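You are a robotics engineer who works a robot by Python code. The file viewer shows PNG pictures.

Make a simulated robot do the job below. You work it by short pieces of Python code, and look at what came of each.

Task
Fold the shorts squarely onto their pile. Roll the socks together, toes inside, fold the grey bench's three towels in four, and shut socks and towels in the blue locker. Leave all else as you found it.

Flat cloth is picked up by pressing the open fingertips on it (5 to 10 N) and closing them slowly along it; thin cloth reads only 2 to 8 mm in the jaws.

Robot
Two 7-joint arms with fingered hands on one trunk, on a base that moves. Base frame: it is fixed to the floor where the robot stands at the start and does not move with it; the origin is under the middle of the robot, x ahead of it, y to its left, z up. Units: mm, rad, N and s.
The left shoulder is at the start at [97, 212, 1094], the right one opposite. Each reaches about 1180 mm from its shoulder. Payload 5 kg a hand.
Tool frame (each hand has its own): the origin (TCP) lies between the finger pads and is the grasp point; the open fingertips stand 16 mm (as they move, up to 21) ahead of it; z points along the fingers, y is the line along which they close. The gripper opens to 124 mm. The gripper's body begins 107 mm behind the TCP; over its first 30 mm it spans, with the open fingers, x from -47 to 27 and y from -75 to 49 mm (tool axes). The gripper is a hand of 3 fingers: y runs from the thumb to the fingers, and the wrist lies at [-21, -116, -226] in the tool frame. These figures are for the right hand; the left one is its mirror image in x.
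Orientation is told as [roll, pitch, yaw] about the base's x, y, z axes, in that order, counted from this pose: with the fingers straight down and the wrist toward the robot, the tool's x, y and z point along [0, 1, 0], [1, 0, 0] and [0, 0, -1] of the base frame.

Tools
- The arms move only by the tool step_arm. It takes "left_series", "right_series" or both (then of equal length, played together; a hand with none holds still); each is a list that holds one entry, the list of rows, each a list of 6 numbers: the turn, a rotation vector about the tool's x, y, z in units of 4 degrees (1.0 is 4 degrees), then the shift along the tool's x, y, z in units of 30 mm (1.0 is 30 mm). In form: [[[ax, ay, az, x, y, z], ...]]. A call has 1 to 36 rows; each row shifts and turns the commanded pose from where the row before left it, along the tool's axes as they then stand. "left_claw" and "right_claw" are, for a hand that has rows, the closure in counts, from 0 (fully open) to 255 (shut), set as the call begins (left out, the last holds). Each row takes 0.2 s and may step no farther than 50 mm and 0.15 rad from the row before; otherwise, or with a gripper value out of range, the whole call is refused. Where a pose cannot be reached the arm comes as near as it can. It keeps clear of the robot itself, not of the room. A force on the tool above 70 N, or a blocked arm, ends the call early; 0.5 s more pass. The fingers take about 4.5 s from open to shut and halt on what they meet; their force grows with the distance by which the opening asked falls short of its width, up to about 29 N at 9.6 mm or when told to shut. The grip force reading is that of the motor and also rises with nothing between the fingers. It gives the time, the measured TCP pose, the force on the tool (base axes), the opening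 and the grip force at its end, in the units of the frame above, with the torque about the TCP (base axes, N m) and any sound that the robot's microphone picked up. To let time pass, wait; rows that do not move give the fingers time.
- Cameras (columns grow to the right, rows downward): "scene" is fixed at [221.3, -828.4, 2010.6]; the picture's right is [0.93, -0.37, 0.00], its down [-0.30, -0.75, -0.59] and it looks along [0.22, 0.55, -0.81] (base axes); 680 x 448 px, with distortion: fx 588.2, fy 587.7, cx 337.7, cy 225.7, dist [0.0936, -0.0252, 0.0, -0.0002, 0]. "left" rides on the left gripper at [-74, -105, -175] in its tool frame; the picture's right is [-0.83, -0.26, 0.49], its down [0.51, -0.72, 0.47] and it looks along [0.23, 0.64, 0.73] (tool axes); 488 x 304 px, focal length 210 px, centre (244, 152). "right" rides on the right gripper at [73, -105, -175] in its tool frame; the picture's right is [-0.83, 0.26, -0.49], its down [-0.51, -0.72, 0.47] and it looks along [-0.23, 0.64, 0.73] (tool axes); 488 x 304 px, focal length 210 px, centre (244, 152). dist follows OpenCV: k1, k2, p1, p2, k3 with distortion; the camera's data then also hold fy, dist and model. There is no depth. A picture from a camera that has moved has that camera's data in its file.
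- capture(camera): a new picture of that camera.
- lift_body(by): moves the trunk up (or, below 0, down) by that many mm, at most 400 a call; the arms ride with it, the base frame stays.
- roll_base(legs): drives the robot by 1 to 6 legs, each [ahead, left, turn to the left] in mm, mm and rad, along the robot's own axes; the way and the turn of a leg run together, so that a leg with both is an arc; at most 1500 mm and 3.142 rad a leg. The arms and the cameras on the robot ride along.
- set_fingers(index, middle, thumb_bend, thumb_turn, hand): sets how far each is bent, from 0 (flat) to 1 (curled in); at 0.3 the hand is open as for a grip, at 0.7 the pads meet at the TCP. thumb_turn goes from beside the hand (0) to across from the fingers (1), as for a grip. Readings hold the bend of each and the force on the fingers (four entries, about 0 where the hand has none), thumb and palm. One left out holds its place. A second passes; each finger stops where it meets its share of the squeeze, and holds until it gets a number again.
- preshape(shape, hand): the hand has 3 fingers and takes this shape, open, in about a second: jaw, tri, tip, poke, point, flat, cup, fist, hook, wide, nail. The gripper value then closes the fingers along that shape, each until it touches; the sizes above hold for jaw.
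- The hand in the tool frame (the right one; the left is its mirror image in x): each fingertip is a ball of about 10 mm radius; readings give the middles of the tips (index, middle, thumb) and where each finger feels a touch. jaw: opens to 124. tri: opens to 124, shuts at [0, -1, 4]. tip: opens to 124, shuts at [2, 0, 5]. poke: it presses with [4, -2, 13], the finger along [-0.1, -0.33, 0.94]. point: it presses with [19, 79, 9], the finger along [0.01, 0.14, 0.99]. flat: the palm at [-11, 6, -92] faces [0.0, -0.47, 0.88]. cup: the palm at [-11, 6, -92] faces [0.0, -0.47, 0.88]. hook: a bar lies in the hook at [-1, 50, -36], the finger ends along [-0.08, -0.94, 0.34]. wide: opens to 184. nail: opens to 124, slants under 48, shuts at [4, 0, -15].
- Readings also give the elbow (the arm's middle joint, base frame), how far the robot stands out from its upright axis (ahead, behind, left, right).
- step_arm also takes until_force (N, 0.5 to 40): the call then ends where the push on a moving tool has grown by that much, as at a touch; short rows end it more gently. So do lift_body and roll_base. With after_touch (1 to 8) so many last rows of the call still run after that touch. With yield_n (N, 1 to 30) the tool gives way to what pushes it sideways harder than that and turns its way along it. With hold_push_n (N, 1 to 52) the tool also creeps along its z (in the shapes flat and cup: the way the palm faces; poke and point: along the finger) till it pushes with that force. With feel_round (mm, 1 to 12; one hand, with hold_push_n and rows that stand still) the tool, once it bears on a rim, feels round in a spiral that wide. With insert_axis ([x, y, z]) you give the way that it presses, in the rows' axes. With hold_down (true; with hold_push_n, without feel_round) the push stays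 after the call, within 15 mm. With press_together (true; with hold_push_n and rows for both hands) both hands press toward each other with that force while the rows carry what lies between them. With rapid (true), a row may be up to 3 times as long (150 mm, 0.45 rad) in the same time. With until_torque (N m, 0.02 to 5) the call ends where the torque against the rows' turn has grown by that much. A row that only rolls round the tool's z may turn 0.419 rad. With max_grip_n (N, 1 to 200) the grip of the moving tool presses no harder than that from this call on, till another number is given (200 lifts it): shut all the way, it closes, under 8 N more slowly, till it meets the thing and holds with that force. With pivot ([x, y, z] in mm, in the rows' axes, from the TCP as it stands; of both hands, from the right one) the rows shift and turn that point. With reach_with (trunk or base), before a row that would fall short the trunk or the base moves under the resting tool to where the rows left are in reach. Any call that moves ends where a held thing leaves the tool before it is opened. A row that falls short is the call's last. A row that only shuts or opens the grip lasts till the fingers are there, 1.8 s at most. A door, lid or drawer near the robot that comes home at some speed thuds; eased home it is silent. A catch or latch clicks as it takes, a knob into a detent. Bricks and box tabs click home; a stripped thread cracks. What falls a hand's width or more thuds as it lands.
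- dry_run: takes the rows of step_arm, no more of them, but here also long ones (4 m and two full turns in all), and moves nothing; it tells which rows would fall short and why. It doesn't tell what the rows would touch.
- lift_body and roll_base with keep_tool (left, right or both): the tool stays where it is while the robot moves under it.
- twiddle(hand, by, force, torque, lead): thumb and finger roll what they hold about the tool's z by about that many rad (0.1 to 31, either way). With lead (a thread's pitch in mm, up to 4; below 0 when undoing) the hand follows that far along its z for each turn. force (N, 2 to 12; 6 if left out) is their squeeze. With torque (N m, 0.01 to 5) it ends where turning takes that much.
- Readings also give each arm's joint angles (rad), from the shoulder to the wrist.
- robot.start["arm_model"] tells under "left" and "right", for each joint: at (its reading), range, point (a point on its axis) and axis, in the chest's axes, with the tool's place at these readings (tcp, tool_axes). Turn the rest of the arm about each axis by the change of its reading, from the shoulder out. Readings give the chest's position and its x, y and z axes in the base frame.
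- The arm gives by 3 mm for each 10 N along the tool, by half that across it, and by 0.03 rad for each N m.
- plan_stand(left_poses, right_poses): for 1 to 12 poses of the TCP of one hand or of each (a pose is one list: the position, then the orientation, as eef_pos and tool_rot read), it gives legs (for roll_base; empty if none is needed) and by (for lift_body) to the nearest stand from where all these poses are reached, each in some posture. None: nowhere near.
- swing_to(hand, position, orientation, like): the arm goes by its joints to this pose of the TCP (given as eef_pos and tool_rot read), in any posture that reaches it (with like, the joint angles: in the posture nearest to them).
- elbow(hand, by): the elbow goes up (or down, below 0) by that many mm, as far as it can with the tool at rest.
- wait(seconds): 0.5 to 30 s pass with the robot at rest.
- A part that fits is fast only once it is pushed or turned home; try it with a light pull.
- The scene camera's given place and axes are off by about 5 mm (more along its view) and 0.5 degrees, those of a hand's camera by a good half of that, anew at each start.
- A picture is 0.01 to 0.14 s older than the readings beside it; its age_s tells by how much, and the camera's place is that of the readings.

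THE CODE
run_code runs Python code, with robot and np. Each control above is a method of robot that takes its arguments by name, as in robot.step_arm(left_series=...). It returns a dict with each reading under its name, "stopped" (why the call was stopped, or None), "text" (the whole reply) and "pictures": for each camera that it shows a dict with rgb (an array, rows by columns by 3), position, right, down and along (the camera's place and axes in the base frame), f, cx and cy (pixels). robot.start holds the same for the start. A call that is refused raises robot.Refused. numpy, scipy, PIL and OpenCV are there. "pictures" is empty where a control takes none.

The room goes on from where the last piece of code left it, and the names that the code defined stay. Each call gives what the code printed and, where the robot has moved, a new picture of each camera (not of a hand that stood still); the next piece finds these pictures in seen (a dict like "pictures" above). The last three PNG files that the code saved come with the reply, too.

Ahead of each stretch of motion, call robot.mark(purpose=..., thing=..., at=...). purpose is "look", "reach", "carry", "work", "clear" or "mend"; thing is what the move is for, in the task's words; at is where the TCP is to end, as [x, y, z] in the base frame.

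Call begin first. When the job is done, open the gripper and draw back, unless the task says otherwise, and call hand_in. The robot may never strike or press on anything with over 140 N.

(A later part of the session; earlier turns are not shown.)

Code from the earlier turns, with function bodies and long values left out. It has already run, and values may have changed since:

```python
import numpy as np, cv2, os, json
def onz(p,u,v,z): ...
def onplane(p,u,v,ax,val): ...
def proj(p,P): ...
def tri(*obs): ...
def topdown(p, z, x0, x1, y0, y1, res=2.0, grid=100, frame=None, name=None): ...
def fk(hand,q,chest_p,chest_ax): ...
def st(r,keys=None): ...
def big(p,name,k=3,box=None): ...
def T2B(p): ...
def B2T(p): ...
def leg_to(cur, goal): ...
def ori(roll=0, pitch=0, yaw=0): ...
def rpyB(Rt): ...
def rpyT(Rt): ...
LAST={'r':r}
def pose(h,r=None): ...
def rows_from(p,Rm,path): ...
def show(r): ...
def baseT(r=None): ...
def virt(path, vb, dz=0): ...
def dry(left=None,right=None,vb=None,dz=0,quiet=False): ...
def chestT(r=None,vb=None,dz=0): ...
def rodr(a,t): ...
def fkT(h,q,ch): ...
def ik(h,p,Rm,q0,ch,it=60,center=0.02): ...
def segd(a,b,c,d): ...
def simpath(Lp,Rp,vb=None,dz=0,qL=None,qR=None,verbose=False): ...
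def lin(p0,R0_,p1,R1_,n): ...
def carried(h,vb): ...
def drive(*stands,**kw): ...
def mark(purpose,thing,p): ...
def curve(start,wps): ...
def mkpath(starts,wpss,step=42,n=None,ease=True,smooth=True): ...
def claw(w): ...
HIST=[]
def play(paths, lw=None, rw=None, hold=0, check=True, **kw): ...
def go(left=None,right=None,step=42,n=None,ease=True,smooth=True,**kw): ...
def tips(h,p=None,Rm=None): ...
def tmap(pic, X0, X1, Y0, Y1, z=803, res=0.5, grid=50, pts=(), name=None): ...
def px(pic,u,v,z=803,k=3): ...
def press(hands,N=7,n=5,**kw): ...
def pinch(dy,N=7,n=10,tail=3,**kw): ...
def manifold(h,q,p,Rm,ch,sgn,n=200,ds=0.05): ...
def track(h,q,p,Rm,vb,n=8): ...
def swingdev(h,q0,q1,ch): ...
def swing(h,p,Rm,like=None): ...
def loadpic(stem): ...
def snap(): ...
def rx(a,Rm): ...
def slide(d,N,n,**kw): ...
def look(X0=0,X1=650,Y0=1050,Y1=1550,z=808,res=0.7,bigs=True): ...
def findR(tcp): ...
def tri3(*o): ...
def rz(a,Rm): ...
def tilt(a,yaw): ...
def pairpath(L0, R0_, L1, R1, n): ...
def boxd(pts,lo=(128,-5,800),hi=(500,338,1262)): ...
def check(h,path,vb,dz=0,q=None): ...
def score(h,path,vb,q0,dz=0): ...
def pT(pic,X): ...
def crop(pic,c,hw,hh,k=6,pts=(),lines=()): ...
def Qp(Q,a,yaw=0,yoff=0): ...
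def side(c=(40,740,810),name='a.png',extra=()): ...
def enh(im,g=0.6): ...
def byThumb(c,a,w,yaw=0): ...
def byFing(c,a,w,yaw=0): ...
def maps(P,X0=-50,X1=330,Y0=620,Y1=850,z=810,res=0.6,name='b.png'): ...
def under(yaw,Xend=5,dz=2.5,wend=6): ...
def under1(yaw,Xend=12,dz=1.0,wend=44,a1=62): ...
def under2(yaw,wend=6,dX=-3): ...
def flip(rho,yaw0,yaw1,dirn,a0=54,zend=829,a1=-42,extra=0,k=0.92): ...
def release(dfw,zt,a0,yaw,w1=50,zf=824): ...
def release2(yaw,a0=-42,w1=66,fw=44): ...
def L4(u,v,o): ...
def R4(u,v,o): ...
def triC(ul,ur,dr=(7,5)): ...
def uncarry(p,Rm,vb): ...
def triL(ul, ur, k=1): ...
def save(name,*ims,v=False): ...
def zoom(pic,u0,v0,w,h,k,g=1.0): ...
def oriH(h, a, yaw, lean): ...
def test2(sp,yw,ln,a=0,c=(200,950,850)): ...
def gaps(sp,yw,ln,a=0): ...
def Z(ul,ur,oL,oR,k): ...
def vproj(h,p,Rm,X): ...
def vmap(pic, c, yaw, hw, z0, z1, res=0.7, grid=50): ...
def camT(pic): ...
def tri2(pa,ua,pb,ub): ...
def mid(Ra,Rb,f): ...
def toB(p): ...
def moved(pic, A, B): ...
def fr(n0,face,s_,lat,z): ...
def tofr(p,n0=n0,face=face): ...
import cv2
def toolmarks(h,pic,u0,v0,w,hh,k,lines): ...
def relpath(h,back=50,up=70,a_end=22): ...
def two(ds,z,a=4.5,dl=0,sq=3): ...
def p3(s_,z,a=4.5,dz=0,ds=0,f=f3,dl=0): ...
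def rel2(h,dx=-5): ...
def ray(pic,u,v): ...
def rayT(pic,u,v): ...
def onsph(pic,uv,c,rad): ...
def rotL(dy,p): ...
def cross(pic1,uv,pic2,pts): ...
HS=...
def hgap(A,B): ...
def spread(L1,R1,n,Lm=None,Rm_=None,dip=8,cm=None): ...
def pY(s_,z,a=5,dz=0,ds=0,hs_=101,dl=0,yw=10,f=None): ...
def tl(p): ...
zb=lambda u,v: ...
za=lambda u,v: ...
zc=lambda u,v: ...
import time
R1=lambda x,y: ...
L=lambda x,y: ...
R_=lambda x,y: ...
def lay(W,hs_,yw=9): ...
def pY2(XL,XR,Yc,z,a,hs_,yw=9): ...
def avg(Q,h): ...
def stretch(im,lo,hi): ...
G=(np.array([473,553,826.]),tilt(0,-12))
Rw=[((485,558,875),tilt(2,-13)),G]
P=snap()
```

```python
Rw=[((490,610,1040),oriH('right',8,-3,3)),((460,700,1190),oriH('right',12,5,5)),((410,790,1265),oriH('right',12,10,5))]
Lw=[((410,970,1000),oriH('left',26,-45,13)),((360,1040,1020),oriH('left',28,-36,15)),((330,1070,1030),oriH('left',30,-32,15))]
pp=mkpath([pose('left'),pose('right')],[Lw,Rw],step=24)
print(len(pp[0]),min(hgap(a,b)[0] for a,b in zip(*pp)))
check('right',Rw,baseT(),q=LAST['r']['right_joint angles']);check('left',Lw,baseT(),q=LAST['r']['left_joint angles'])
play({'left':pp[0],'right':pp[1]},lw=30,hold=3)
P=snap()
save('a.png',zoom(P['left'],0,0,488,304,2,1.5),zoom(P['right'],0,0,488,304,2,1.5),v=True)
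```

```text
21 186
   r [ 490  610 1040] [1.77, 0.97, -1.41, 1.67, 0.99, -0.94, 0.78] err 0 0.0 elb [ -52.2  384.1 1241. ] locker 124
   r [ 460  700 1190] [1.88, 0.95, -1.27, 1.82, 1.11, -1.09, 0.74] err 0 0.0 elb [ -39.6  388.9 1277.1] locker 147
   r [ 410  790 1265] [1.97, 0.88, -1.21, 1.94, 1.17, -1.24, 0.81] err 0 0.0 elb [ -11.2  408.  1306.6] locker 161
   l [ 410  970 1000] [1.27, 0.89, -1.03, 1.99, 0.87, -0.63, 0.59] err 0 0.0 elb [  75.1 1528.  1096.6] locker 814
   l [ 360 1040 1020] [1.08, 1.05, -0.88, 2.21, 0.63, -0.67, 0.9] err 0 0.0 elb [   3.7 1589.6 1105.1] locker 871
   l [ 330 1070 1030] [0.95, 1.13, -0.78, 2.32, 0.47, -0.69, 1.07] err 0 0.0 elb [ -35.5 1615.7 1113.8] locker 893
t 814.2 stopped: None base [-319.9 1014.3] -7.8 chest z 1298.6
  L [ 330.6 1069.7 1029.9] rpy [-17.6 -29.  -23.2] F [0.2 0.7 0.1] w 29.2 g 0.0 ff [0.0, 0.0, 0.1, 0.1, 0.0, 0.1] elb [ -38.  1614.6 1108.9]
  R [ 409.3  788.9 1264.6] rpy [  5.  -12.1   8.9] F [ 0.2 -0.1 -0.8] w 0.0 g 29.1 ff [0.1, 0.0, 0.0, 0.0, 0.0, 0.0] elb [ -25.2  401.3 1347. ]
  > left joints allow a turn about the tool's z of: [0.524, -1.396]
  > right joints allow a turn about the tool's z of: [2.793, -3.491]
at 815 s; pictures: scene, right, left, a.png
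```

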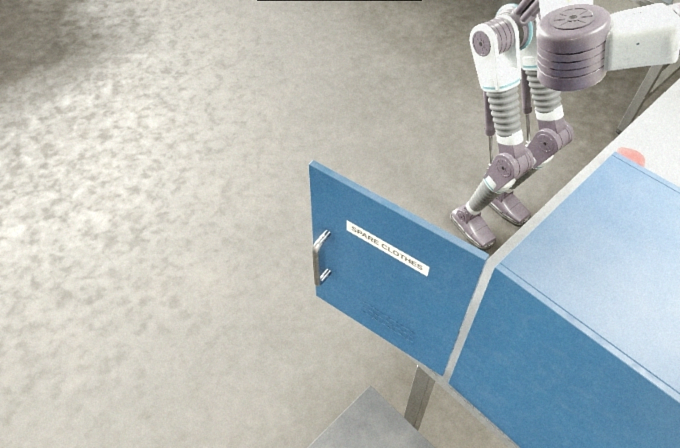

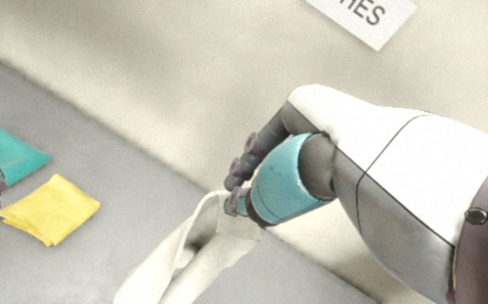

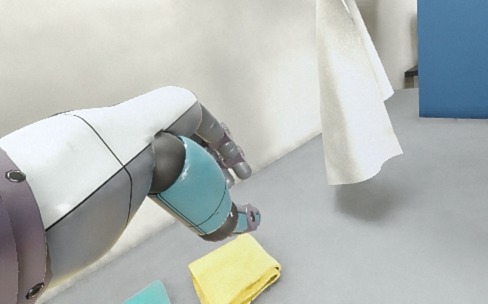

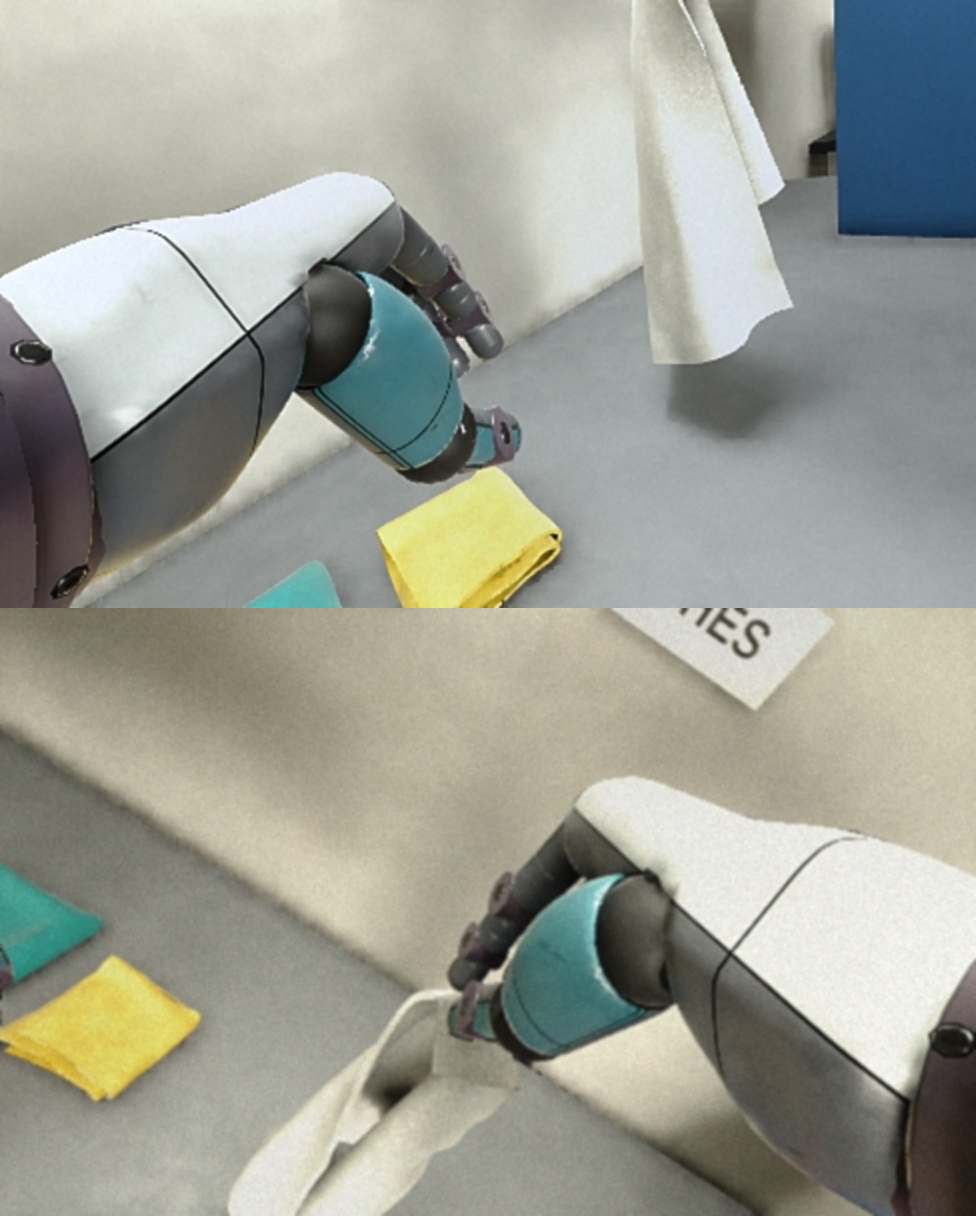

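```python
time.sleep(2.5)
Q=[snap() for _ in range(3)]
P={h:avg(Q,h) for h in('left','right')}
save('a.png',stretch(zoom(P['left'],290,0,130,200,5),120,255),stretch(zoom(P['right'],100,170,180,134,5),90,240))
```

```text
at 819 s; pictures: a.png
```

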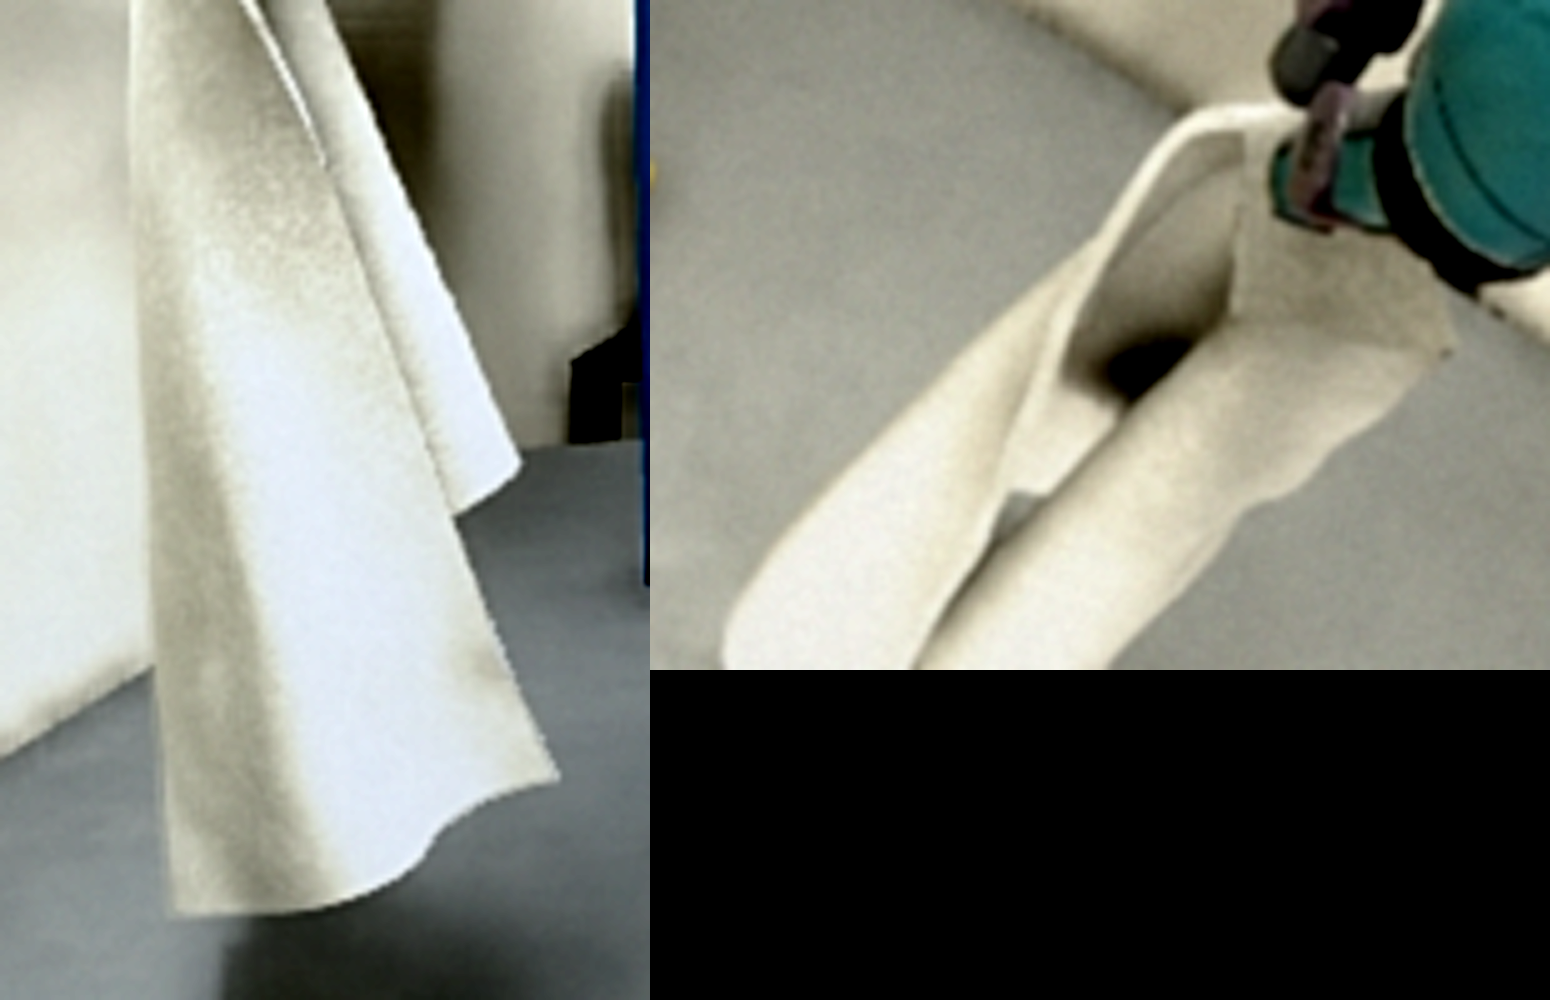

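```python
L=lambda x,y:(290+x/5-0.4,y/5-0.4);R_=lambda x,y:(100+(x-650)/5-0.4,170+y/5-0.4)
pR=pose('right')[0]
for nm,q in (('C1',(560,778)),('mid',(430,845)),('mid2',(330,905)),('C2',(172,915)),('C3',(522,465))):
    o,d=rayT(P['left'],*L(*q)); X=np.array([o+d*t for t in np.arange(380,620,40.)])
    print(nm);print(np.c_[X,np.linalg.norm(X-pR,axis=1),(pT(P['right'],X)-[100,170])*5+[650,0]].round())
hemR=[R_(*q) for q in [(1260,112),(1190,125),(1130,200),(1075,310),(1030,410),(1000,510),(960,595),(915,665)]]
for q in [(248,0),(322,160),(400,380),(460,520)]: print(q,cross(P['left'],L(*q),P['right'],hemR))
```

```text
C1
[[ 304.  831.  959.  326.  672.  845.]
 [ 320.  800.  939.  338.  793.  842.]
 [ 335.  769.  919.  354.  897.  839.]
 [ 351.  737.  900.  373.  987.  837.]
 [ 367.  706.  880.  395. 1066.  835.]
 [ 382.  675.  861.  420. 1136.  833.]]
mid
[[ 328.  856.  943.  339.  665.  719.]
 [ 346.  827.  921.  351.  776.  714.]
 [ 365.  799.  900.  367.  871.  709.]
 [ 383.  770.  879.  387.  953.  705.]
 [ 401.  741.  858.  410. 1024.  702.]
 [ 419.  713.  836.  435. 1087.  699.]]
mid2
[[ 347.  880.  928.  354.  646.  629.]
 [ 367.  854.  906.  367.  750.  622.]
 [ 387.  828.  883.  384.  838.  617.]
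 [ 407.  802.  860.  405.  914.  612.]
 [ 427.  776.  838.  428.  981.  608.]
 [ 447.  750.  815.  453. 1040.  604.]]
C2
[[ 382.  911.  930.  357.  657.  480.]
 [ 406.  888.  908.  370.  754.  471.]
 [ 430.  865.  885.  388.  836.  464.]
 [ 454.  843.  863.  408.  907.  458.]
 [ 478.  820.  840.  431.  969.  452.]
 [ 502.  797.  817.  457. 1023.  448.]]
C3
[[ 324.  802. 1042.  238.  849.  769.]
 [ 342.  768. 1032.  243.  989.  764.]
 [ 359.  734. 1021.  255. 1110.  759.]
 [ 377.  700. 1010.  271. 1215.  755.]
 [ 395.  665.  999.  293. 1308.  752.]
 [ 413.  631.  989.  318. 1390.  748.]]
(248, 0) (array([ 376.7,  818.9, 1183.2]), 0.2)
(322, 160) (array([ 366.4,  810.9, 1137.6]), 0.1)
(400, 380) (array([ 355.4,  803.1, 1071.2]), 0.0)
(460, 520) (array([ 349.1,  799. , 1025.3]), 4.6)
at 819 s; pictures: none, as the robot has not moved
```

```python
qL=LAST['r']['left_joint angles'];qR=LAST['r']['right_joint angles']
for yw in(-60,-80):
    check('right',[((410,795,1290),oriH('right',12,-25,5)),((410,800,1310),oriH('right',12,yw,5))],baseT(),q=qR)
for yw in (0,20,40):
    print(yw);check('left',[((325,1020,1030),oriH('left',15,-10,45)),((320,965,1025),oriH('left',0,yw,76)),((385,875,1003),oriH('left',0,yw,76))],baseT(),q=qL)
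```

```text
r [ 410  795 1290] [2.24, 0.74, -1.49, 1.96, 1.01, -1.61, 1.49] err 0 0.0 elb [  26.5  454.2 1398.2] locker 206
   r [ 410  800 1310] [2.52, 0.5, -1.82, 1.77, 1.26, -1.87, 2.05] err 0 0.0 elb [  53.2  549.5 1514.5] locker 338
   r [ 410  795 1290] [2.24, 0.74, -1.49, 1.96, 1.01, -1.61, 1.49] err 0 0.0 elb [  26.5  454.2 1398.2] locker 206
   r [ 410  800 1310] [2.62, 0.34, -2.02, 1.61, 1.51, -1.93, 2.3] err 0 0.0 elb [  60.1  616.3 1562.4] locker 415
0
   l [ 325 1020 1030] [0.82, 0.94, -0.62, 2.3, 0.55, -0.87, 1.46] err 0 0.0 elb [ -31.4 1565.1 1031.4] locker 857
   l [ 320  965 1025] [0.66, 0.8, -0.56, 2.16, 0.75, -0.46, 1.53] err 0 0.0 elb [ -66.7 1527.2  966.4] locker 851
   l [ 385  875 1003] [0.8, 0.56, -0.64, 1.95, 0.71, -0.52, 1.44] err 0 0.0 elb [  -8.6 1424.6  922.3] locker 761
20
   l [ 325 1020 1030] [0.82, 0.94, -0.62, 2.3, 0.55, -0.87, 1.46] err 0 0.0 elb [ -31.4 1565.1 1031.4] locker 857
   l [ 320  965 1025] [0.45, 0.49, -0.38, 2.3, 0.16, -0.76, 1.77] err 0 0.0 elb [-145.9 1419.   865.3] locker 798
   l [ 385  875 1003] [0.59, 0.27, -0.46, 2.07, 0.09, -0.75, 1.68] err 0 0.0 elb [ -96.  1312.1  841.7] locker 708
40
   l [ 325 1020 1030] [0.82, 0.94, -0.62, 2.3, 0.55, -0.87, 1.46] err 0 0.0 elb [ -31.4 1565.1 1031.4] locker 857
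   l [ 320  965 1025] [0.37, 0.22, -0.42, 2.34, -0.38, -0.97, 1.91] err 0 0.0 elb [-199.  1301.7  820.3] locker 725
   l [ 385  875 1003] [0.5, 0.06, -0.49, 2.1, -0.49, -0.91, 1.93] err 0 0.0 elb [-147.3 1215.3  819.1] locker 634
at 819 s; pictures: none, as the robot has not moved
```

```python
Rw=[((410,795,1292),oriH('right',14,-28,7)),((410,795,1315),oriH('right',16,-66,9))]
Lw=[((335,1030,1040),oriH('left',15,-12,42)),((345,975,1040),oriH('left',0,8,70))]
pp=mkpath([pose('left'),pose('right')],[Lw,Rw],n=20)
print(len(pp[0]),min(hgap(a,b)[0] for a,b in zip(*pp)))
mark('reach','white towel',(385,860,1005))
play({'left':pp[0],'right':pp[1]},lw=30,hold=3)
time.sleep(2.5)
Q=[snap() for _ in range(3)]
P={h:avg(Q,h) for h in('left','right')}
save('a.png',zoom(P['left'],0,0,488,304,2,1.8),zoom(P['right'],0,0,488,304,2,1.6),v=True)
```

```text
20 284
t 824.1 stopped: None base [-319.9 1014.3] -7.8 chest z 1298.1
  L [ 344.7  975.4 1039.4] rpy [-69.9   0.    7.8] F [-0.6  1.4  0.9] w 29.2 g 0.0 ff [0.0, 0.0, 0.0, 0.0, 0.1, 0.0] elb [ -52.1 1515.4  962. ]
  R [ 409.5  795.7 1314.7] rpy [  9.1 -15.6 -68.4] F [-0.   0.8 -0.1] w 0.0 g 3.0 ff [0.0, 0.0, 0.0, 0.1, 0.0, 0.1] elb [  54.   561.9 1526.9]
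  > left joints allow a turn about the tool's z of: [6.283, -1.92]
  > right joints allow a turn about the tool's z of: [1.222, -4.887]
at 824 s; pictures: scene, right, left, a.png
```

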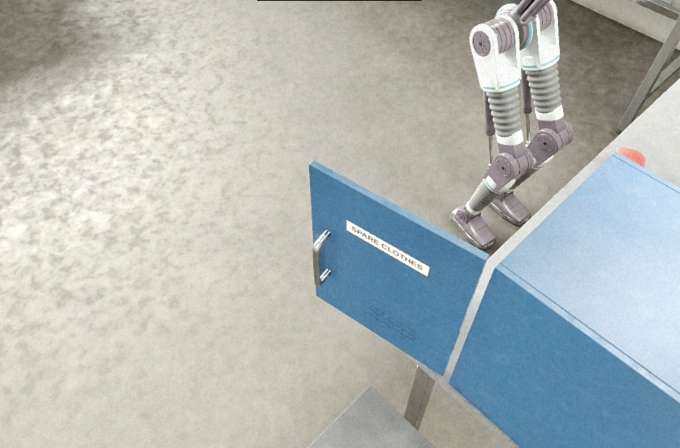

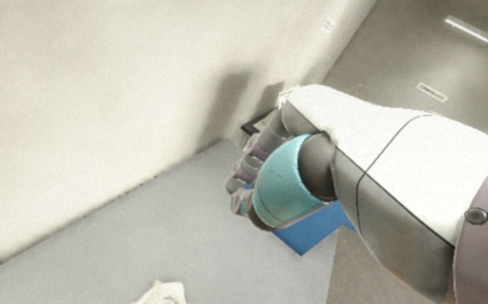

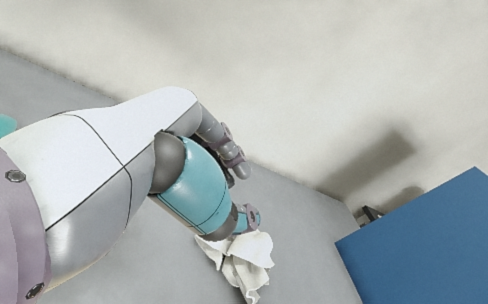

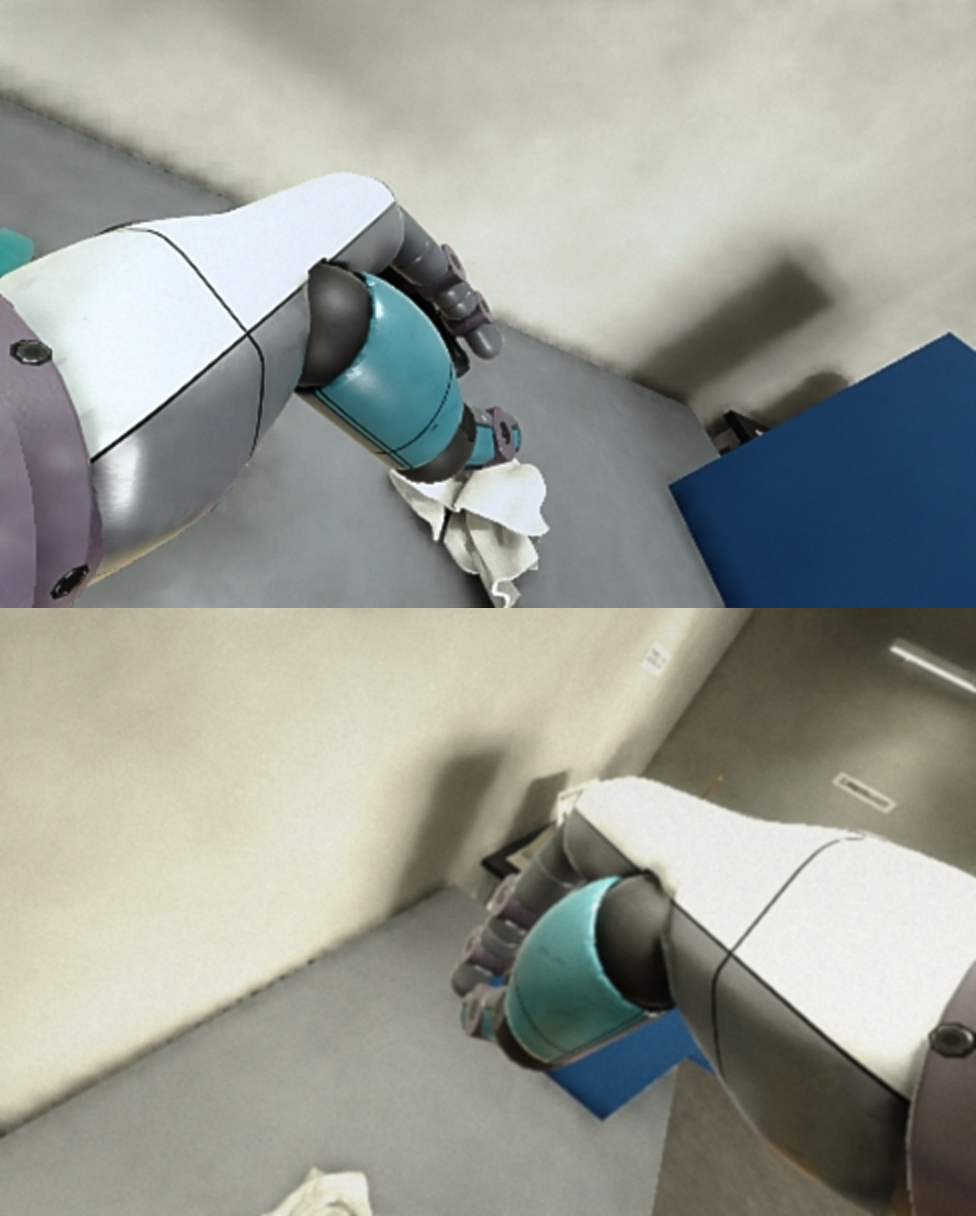

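```python
print(HIST[-1]['text'])
save('a.png',stretch(zoom(P['left'],180,215,110,89,10),90,255))
save('b.png',enh(tmap(P['left'],250,560,600,920,z=815,res=0.5),2.0),enh(tmap(P['right'],250,560,600,920,z=815,res=0.5),2.0))
```

```text
time: 824.1
left_eef_pos: [1600.1, -302.2, 1039.4]
left_tool_rot: [-1.22, 0.0, -1.042]
left_ft_force: [1.1, 1.1, 0.9]
left_mean force: [1.07, 1.08, 1.04]
left_ft_torque: [0.1, -0.05, -0.06]
left_width: 29.2
left_gripper_force: 0.0
left_shape: jaw
left_bend: [0.6, 0.6, 0.61, 1.0]
left_finger forces: [0.0, 0.0, 0.0, 0.0, 0.1, 0.0]
left_fingertips: [[-8.2, 24.7, 4.4], [15.1, 24.1, 5.3], [0.2, -25.5, 3.8]]
left_joint angles: [0.702, 0.773, -0.531, 2.215, 0.524, -0.679, 1.712]
left_elbow: [1947.1, 271.1, 962.0]
right_eef_pos: [1458.8, -430.8, 1314.7]
right_tool_rot: [0.159, -0.272, -2.372]
right_ft_force: [0.7, 0.3, -0.1]
right_mean force: [0.58, 0.3, -0.24]
right_ft_torque: [-0.05, 0.11, -0.1]
right_width: 0.0
right_gripper_force: 3.0
right_shape: jaw
right_bend: [0.7, 0.71, 0.71, 1.0]
right_finger forces: [0.0, 0.0, 0.0, 0.1, 0.0, 0.1]
right_fingertips: [[9.3, 7.2, 3.8], [-15.8, 4.4, 4.6], [-2.4, -6.6, 1.7]]
right_joint angles: [2.546, 0.468, -1.871, 1.782, 1.253, -1.915, 2.19]
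right_elbow: [1106.8, -191.9, 1526.9]
left joints allow a turn about the tool's z of: [6.283, -1.92]
right joints allow a turn about the tool's z of: [1.222, -4.887]
trunk travel left (down, up): [-481.0, 83.0]
robot x, y, heading: [1381.7, 326.7, -1.314]
stands out: [780.0, 260.0, 630.0, 480.0]
chest position: [1391.7, 288.9, 1298.1]
chest axes: [[0.2333, -0.8954, -0.3793], [0.9677, 0.2522, 0.0], [0.0957, -0.367, 0.9253]]
at 824 s; pictures: a.png, b.png
```

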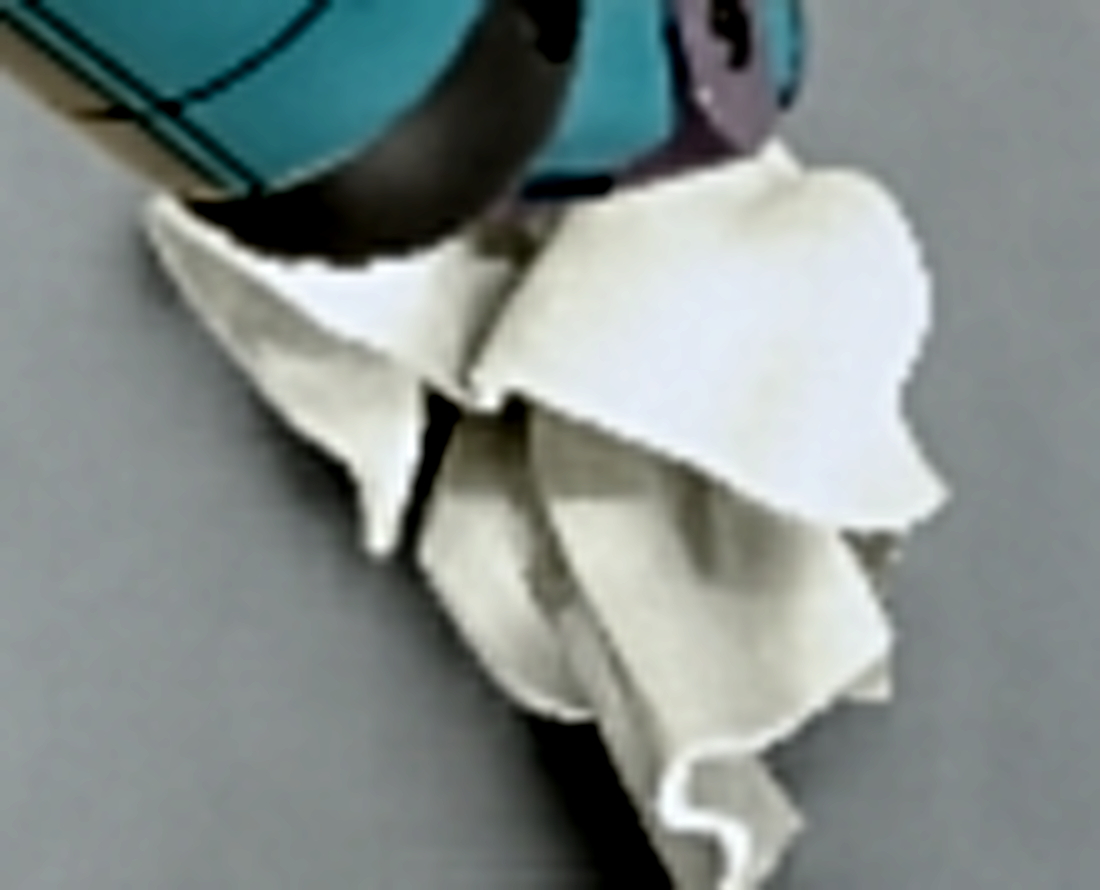

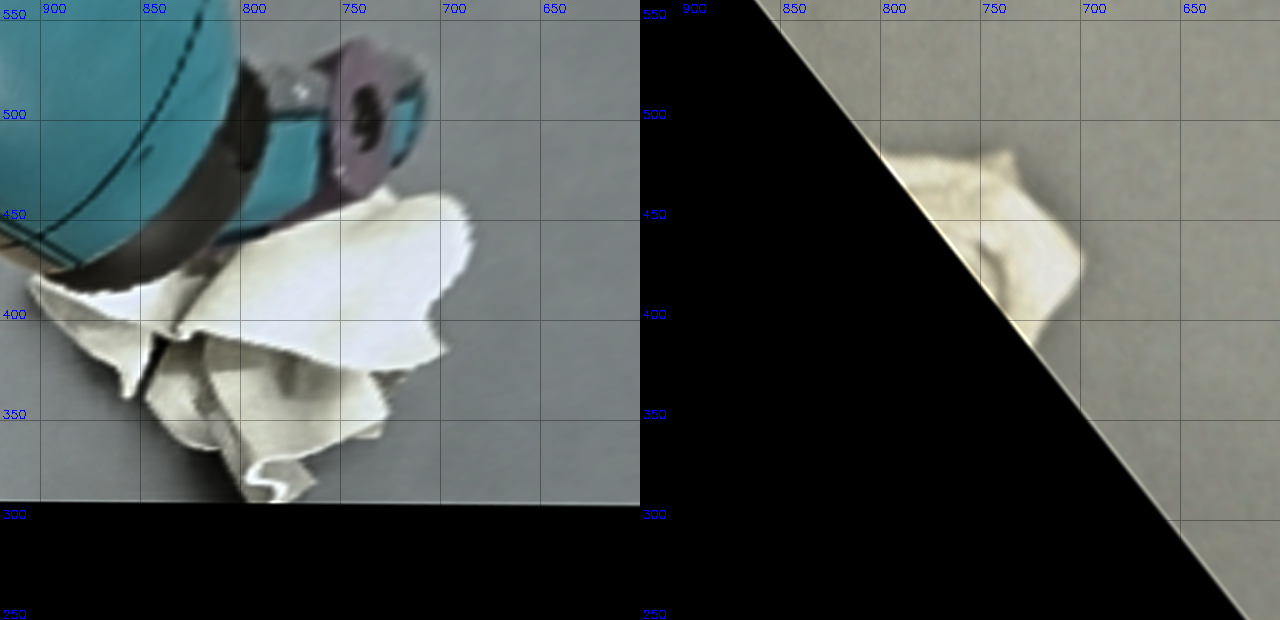

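```python
PL0=P['left']
mark('mend','white towel',(375,690,980))
Rw=[((390,740,1150),oriH('right',14,-28,8)),((375,690,985),oriH('right',10,10,10))]
check('right',Rw,baseT(),q=LAST['r']['right_joint angles'])
print(hgap(pose('left'),(np.array(Rw[-1][0]),Rw[-1][1])))
go(right=Rw,step=34,rw=42,hold=1)
Q=[snap() for _ in range(3)]
P={h:avg(Q,h) for h in('left','right')}
save('a.png',stretch(zoom(P['right'],60,130,220,174,6),90,255))
save('b.png',enh(tmap(P['left'],250,560,600,920,z=815,res=0.5),2.0),enh(tmap(P['right'],250,560,600,920,z=815,res=0.5),2.0))
```

```text
r [ 390  740 1150] [2.13, 0.9, -1.67, 2.12, 0.78, -1.46, 1.7] err 0 0.0 elb [ -20.7  404.5 1342.6] locker 180
   r [375 690 985] [1.79, 1.13, -1.6, 1.97, 0.98, -0.68, 0.85] err 0 0.0 elb [-120.2  350.8 1249.2] locker 156
(243, 0, 1)
t 827.4 stopped: None base [-319.8 1014.4] -7.8 chest z 1295.6
  L [ 344.5  975.4 1040.1] rpy [-69.9   0.    7.8] F [-0.8  1.2  1.2] w 29.2 g 0.1 ff [0.0, 0.0, 0.0, 0.0, 0.1, 0.0] elb [ -50.8 1516.   960. ]
  R [377.  690.3 985.1] rpy [ 10.  -10.3   8.5] F [-0.2 -0.2 -0.6] w 42.2 g 0.1 ff [0.0, 0.1, 0.0, 0.1, 0.0, 0.0] elb [ -96.2  361.2 1341. ]
  > right joints allow a turn about the tool's z of: [2.443, -0.175]
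at 827 s; pictures: scene, right, a.png, b.png
```

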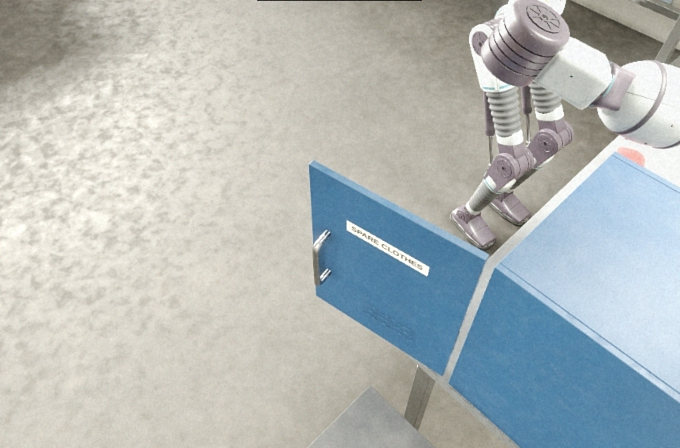

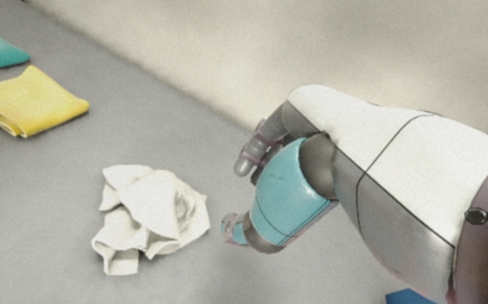

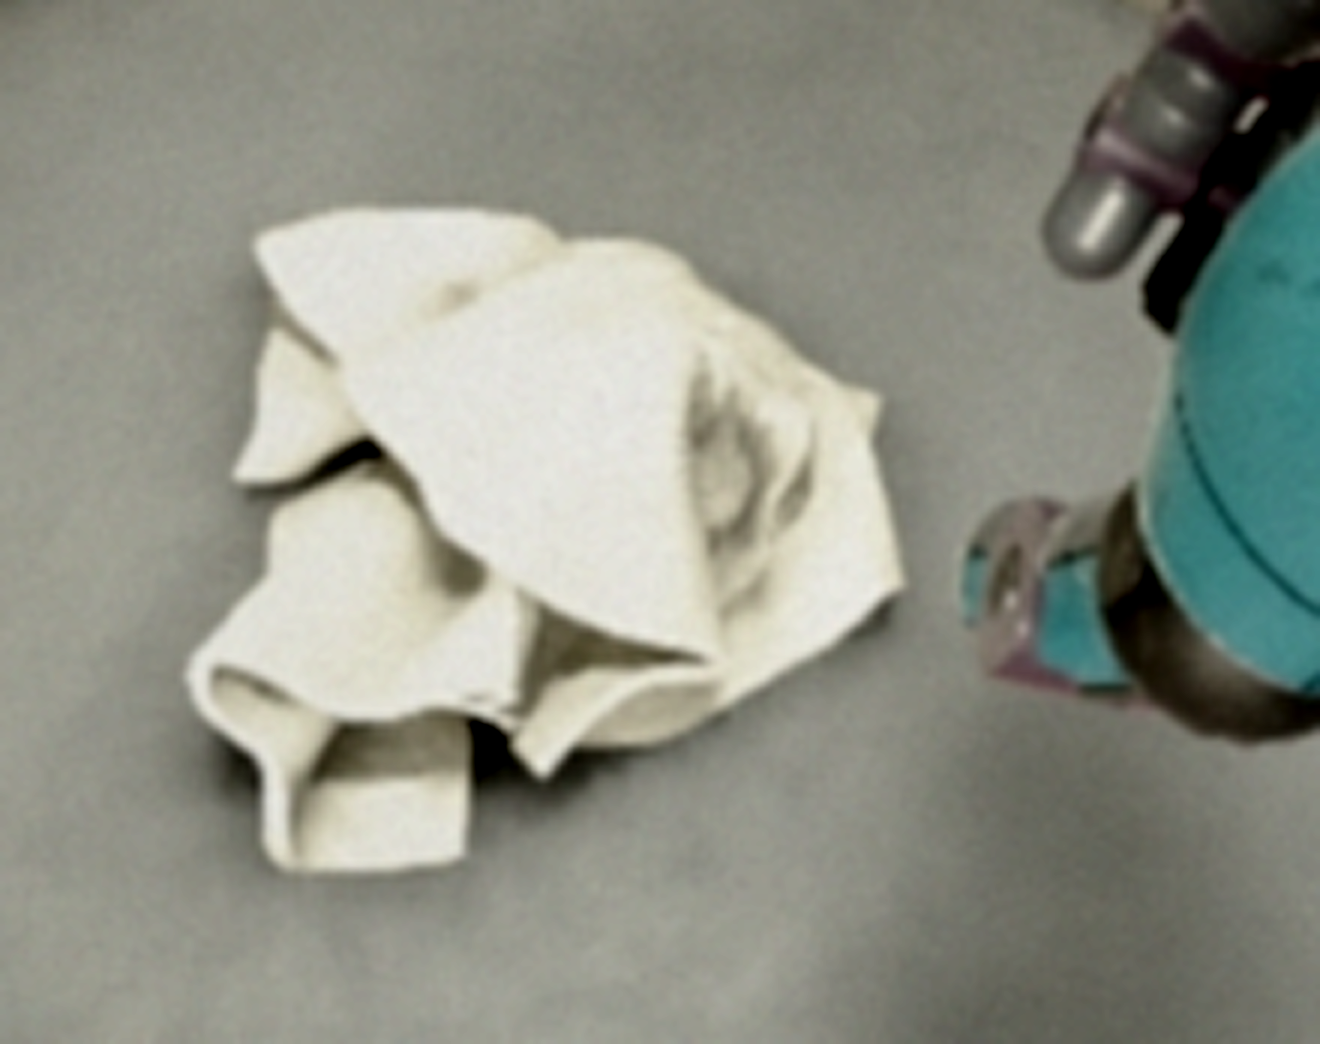

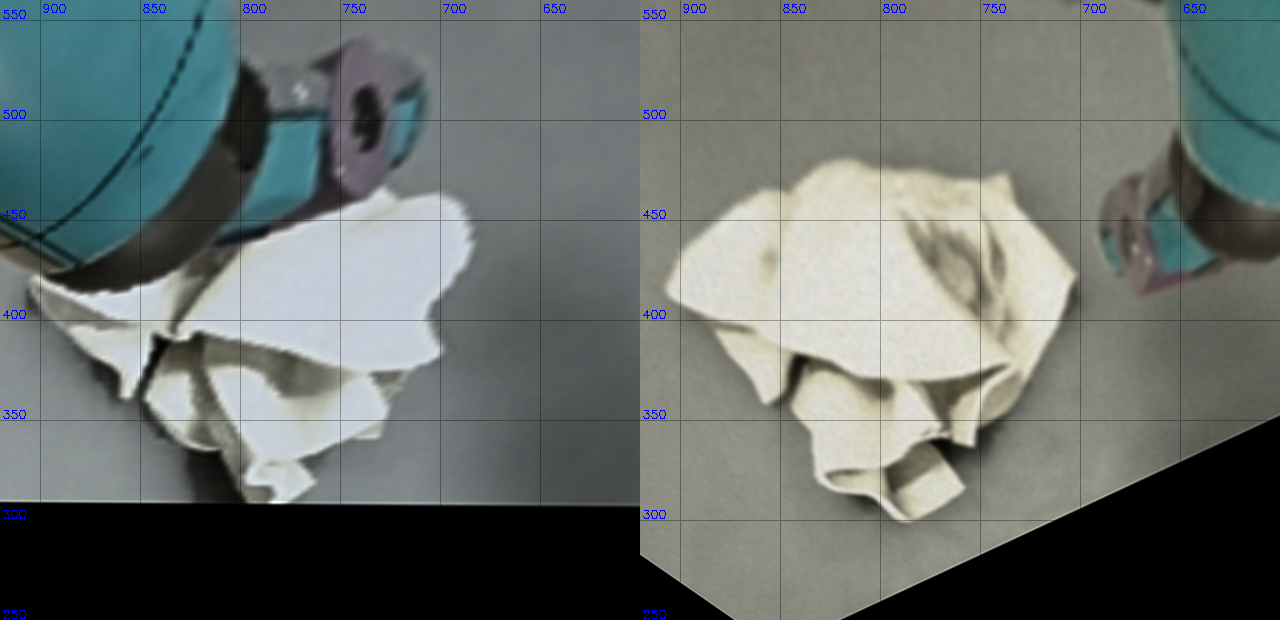

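```python
L=lambda x,y:(180+x/10-0.45,215+y/10-0.45);R_=lambda x,y:(60+x/6-0.4,130+y/6-0.4)
for nm,a,b in (('K1',(802,825),(465,857)),('K2',(888,695),(545,775)),('K3',(380,555),(237,478)),('foldpt',(948,492),(722,665)),('lefttip',(150,205),(255,243)),('loopL',(665,795),(195,680)),('loopmid',(735,835),(268,765)),('loopR',(890,640),(515,715)),('top',(760,742),(350,712))):
    print(nm,tri2(PL0,L(*a),P['right'],R_(*b)))
save('a.png',stretch(zoom(P['left'],180,215,110,89,10),90,255))
```

```text
K1 (array([318.7, 757.6, 810.1]), [1.2, 1.2])
K2 (array([333.7, 750.9, 833.9]), [1.9, 1.9])
K3 (array([359.3, 857.3, 815.9]), [1.1, 1.1])
foldpt (array([369. , 730.9, 844.2]), [2.6, 2.6])
lefttip (array([415.8, 906.4, 816.4]), [3.5, 3.5])
loopL (array([313.8, 819.2, 842. ]), [1.6, 1.6])
loopmid (array([309.7, 798. , 834.8]), [1.8, 1.8])
loopR (array([337.4, 762. , 847.8]), [3.0, 3.0])
top (array([323.6, 791.6, 838.5]), [1.5, 1.5])
at 827 s; pictures: a.png
```

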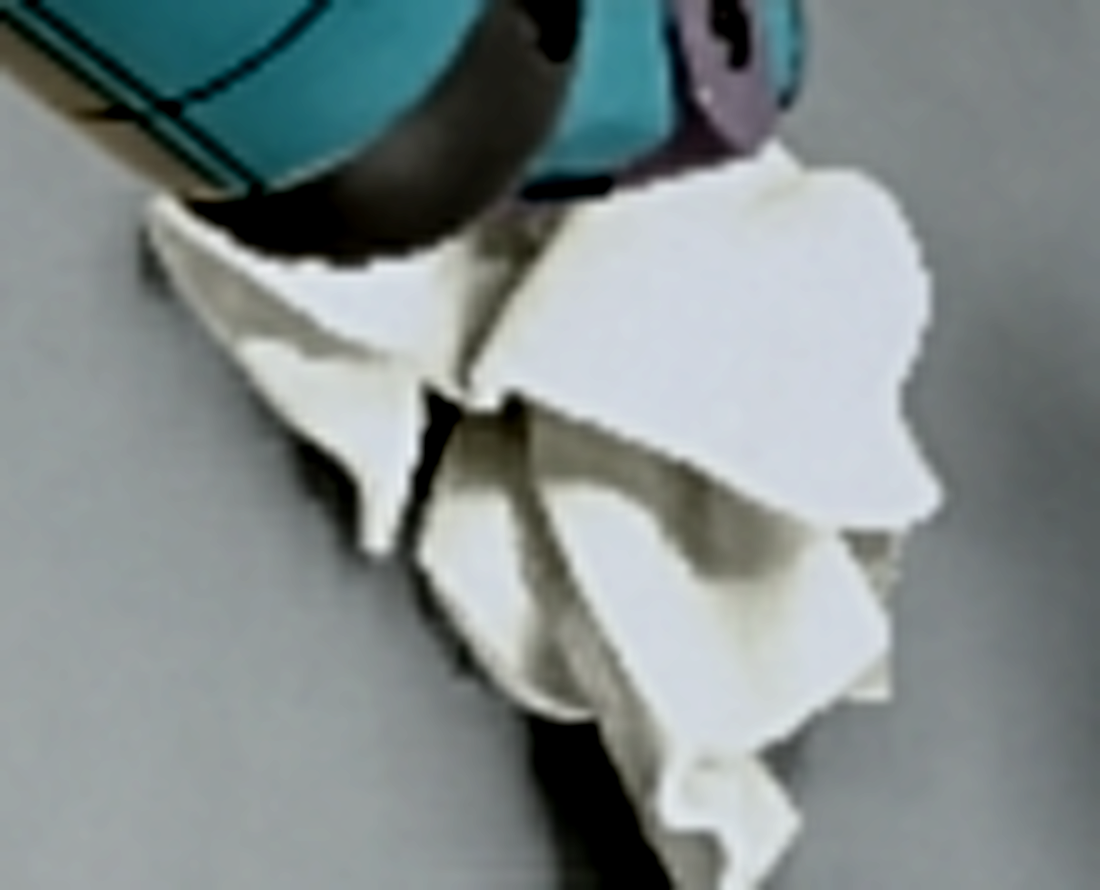

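```python
Qw=np.array([334,802,838.]);G=Qp(Qw,40,-68)
pre=(G[0]-G[1][:,2]*45,G[1])
Lw=[((325,925,960),mid(pose('left')[1],G[1],0.6)),pre]
Rw=[((360,670,985),oriH('right',15,17,10)),((335,650,985),oriH('right',20,25,10))]
pp=mkpath([pose('left'),pose('right')],[Lw,Rw],step=28)
print(len(pp[0]),[hgap(a,b)[0] for a,b in zip(*pp)],hgap(G,pp[1][-1]))
check('left',Lw+[G],baseT(),q=LAST['r']['left_joint angles']);check('right',Rw,baseT(),q=LAST['r']['right_joint angles'])
for q in (G,):
    a=q[0]+(HS[:,:3]*[-1,1,1])@q[1].T; print(np.c_[a,a[:,2]-HS[:,3]].round())
```

```text
15 [243, 243, 242, 239, 235, 229, 223, 217, 211, 200, 187, 171, 153, 138, 132] (117, 3, 0)
   l [325 925 960] [1.0, 0.89, -1.0, 2.06, 0.47, -0.25, 1.04] err 0 0.0 elb [  14.8 1537.7 1032.1] locker 813
   l [322.1 831.5 875.9] [1.26, 0.73, -1.38, 1.88, 0.33, -0.14, 0.67] err 0 0.0 elb [  98.  1464.6 1045.1] locker 718
   l [332.9 804.7 841.4] [1.22, 0.65, -1.37, 1.78, 0.32, -0.11, 0.64] err 0 0.0 elb [ 101.7 1433.  1021.2] locker 691
   r [360 670 985] [1.9, 1.21, -1.76, 1.98, 1.06, -0.47, 0.7] err 0 0.0 elb [-151.6  338.3 1267.8] locker 150
   r [335 650 985] [1.73, 1.3, -1.6, 1.98, 1.39, -0.36, 0.23] err 0 0.0 elb [-196.6  328.1 1248.7] locker 140
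[[ 333.  803.  840.  818.]
 [ 327.  786.  883.  869.]
 [ 353.  797.  883.  869.]
 [ 327.  787.  912.  897.]
 [ 353.  798.  912.  897.]
 [ 310.  824.  943.  927.]
 [ 343.  838.  943.  927.]
 [ 315.  876.  937.  899.]
 [ 296.  923.  927.  889.]
 [ 310.  852.  850.  832.]
 [ 293.  890.  867.  839.]
 [ 279.  985.  932.  884.]
 [ 265. 1030.  940.  885.]
 [ 193.  956.  908.  886.]
 [ 182.  971.  911.  889.]]
at 827 s; pictures: none, as the robot has not moved
```

```python
mark('mend','white towel',G[0])
play({'left':pp[0],'right':pp[1]},lw=42,hold=1)
Q=[snap() for _ in range(2)]
P={h:avg(Q,h) for h in('left','right')}
im=np.ascontiguousarray(stretch(zoom(P['left'],190,130,160,140,5),90,255))
for X in ([314,819,842],[324,792,839],[310,798,835],[337,762,848],[319,758,810],Qw):
    a=(pT(P['left'],X)[0]-[190,130]+0.5)*5;cv2.circle(im,(int(a[0]),int(a[1])),4,(255,0,0),-1)
save('a.png',im,stretch(zoom(P['right'],60,120,160,140,5),70,255))
```

```text
t 831.1 stopped: None base [-319.9 1014.5] -7.8 chest z 1300.0
  L [323.  832.  875.8] rpy [  0.2 -39.9 -67.9] F [-0.3  0.8  0.6] w 39.2 g 0.0 ff [0.0, 0.1, 0.0, 0.1, 0.1, 0.1] elb [  97.5 1463.2 1049.9]
  R [335.2 649.9 984.6] rpy [ 10.7 -19.5  21.2] F [-0.1  0.  -0.2] w 42.2 g 0.1 ff [0.0, 0.0, 0.0, 0.1, 0.0, 0.1] elb [-173.9  332.9 1317.2]
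  > left joints allow a turn about the tool's z of: [4.712, -2.793]
  > right joints allow a turn about the tool's z of: [0.0, 0.0]
at 831 s; pictures: scene, right, left, a.png
```

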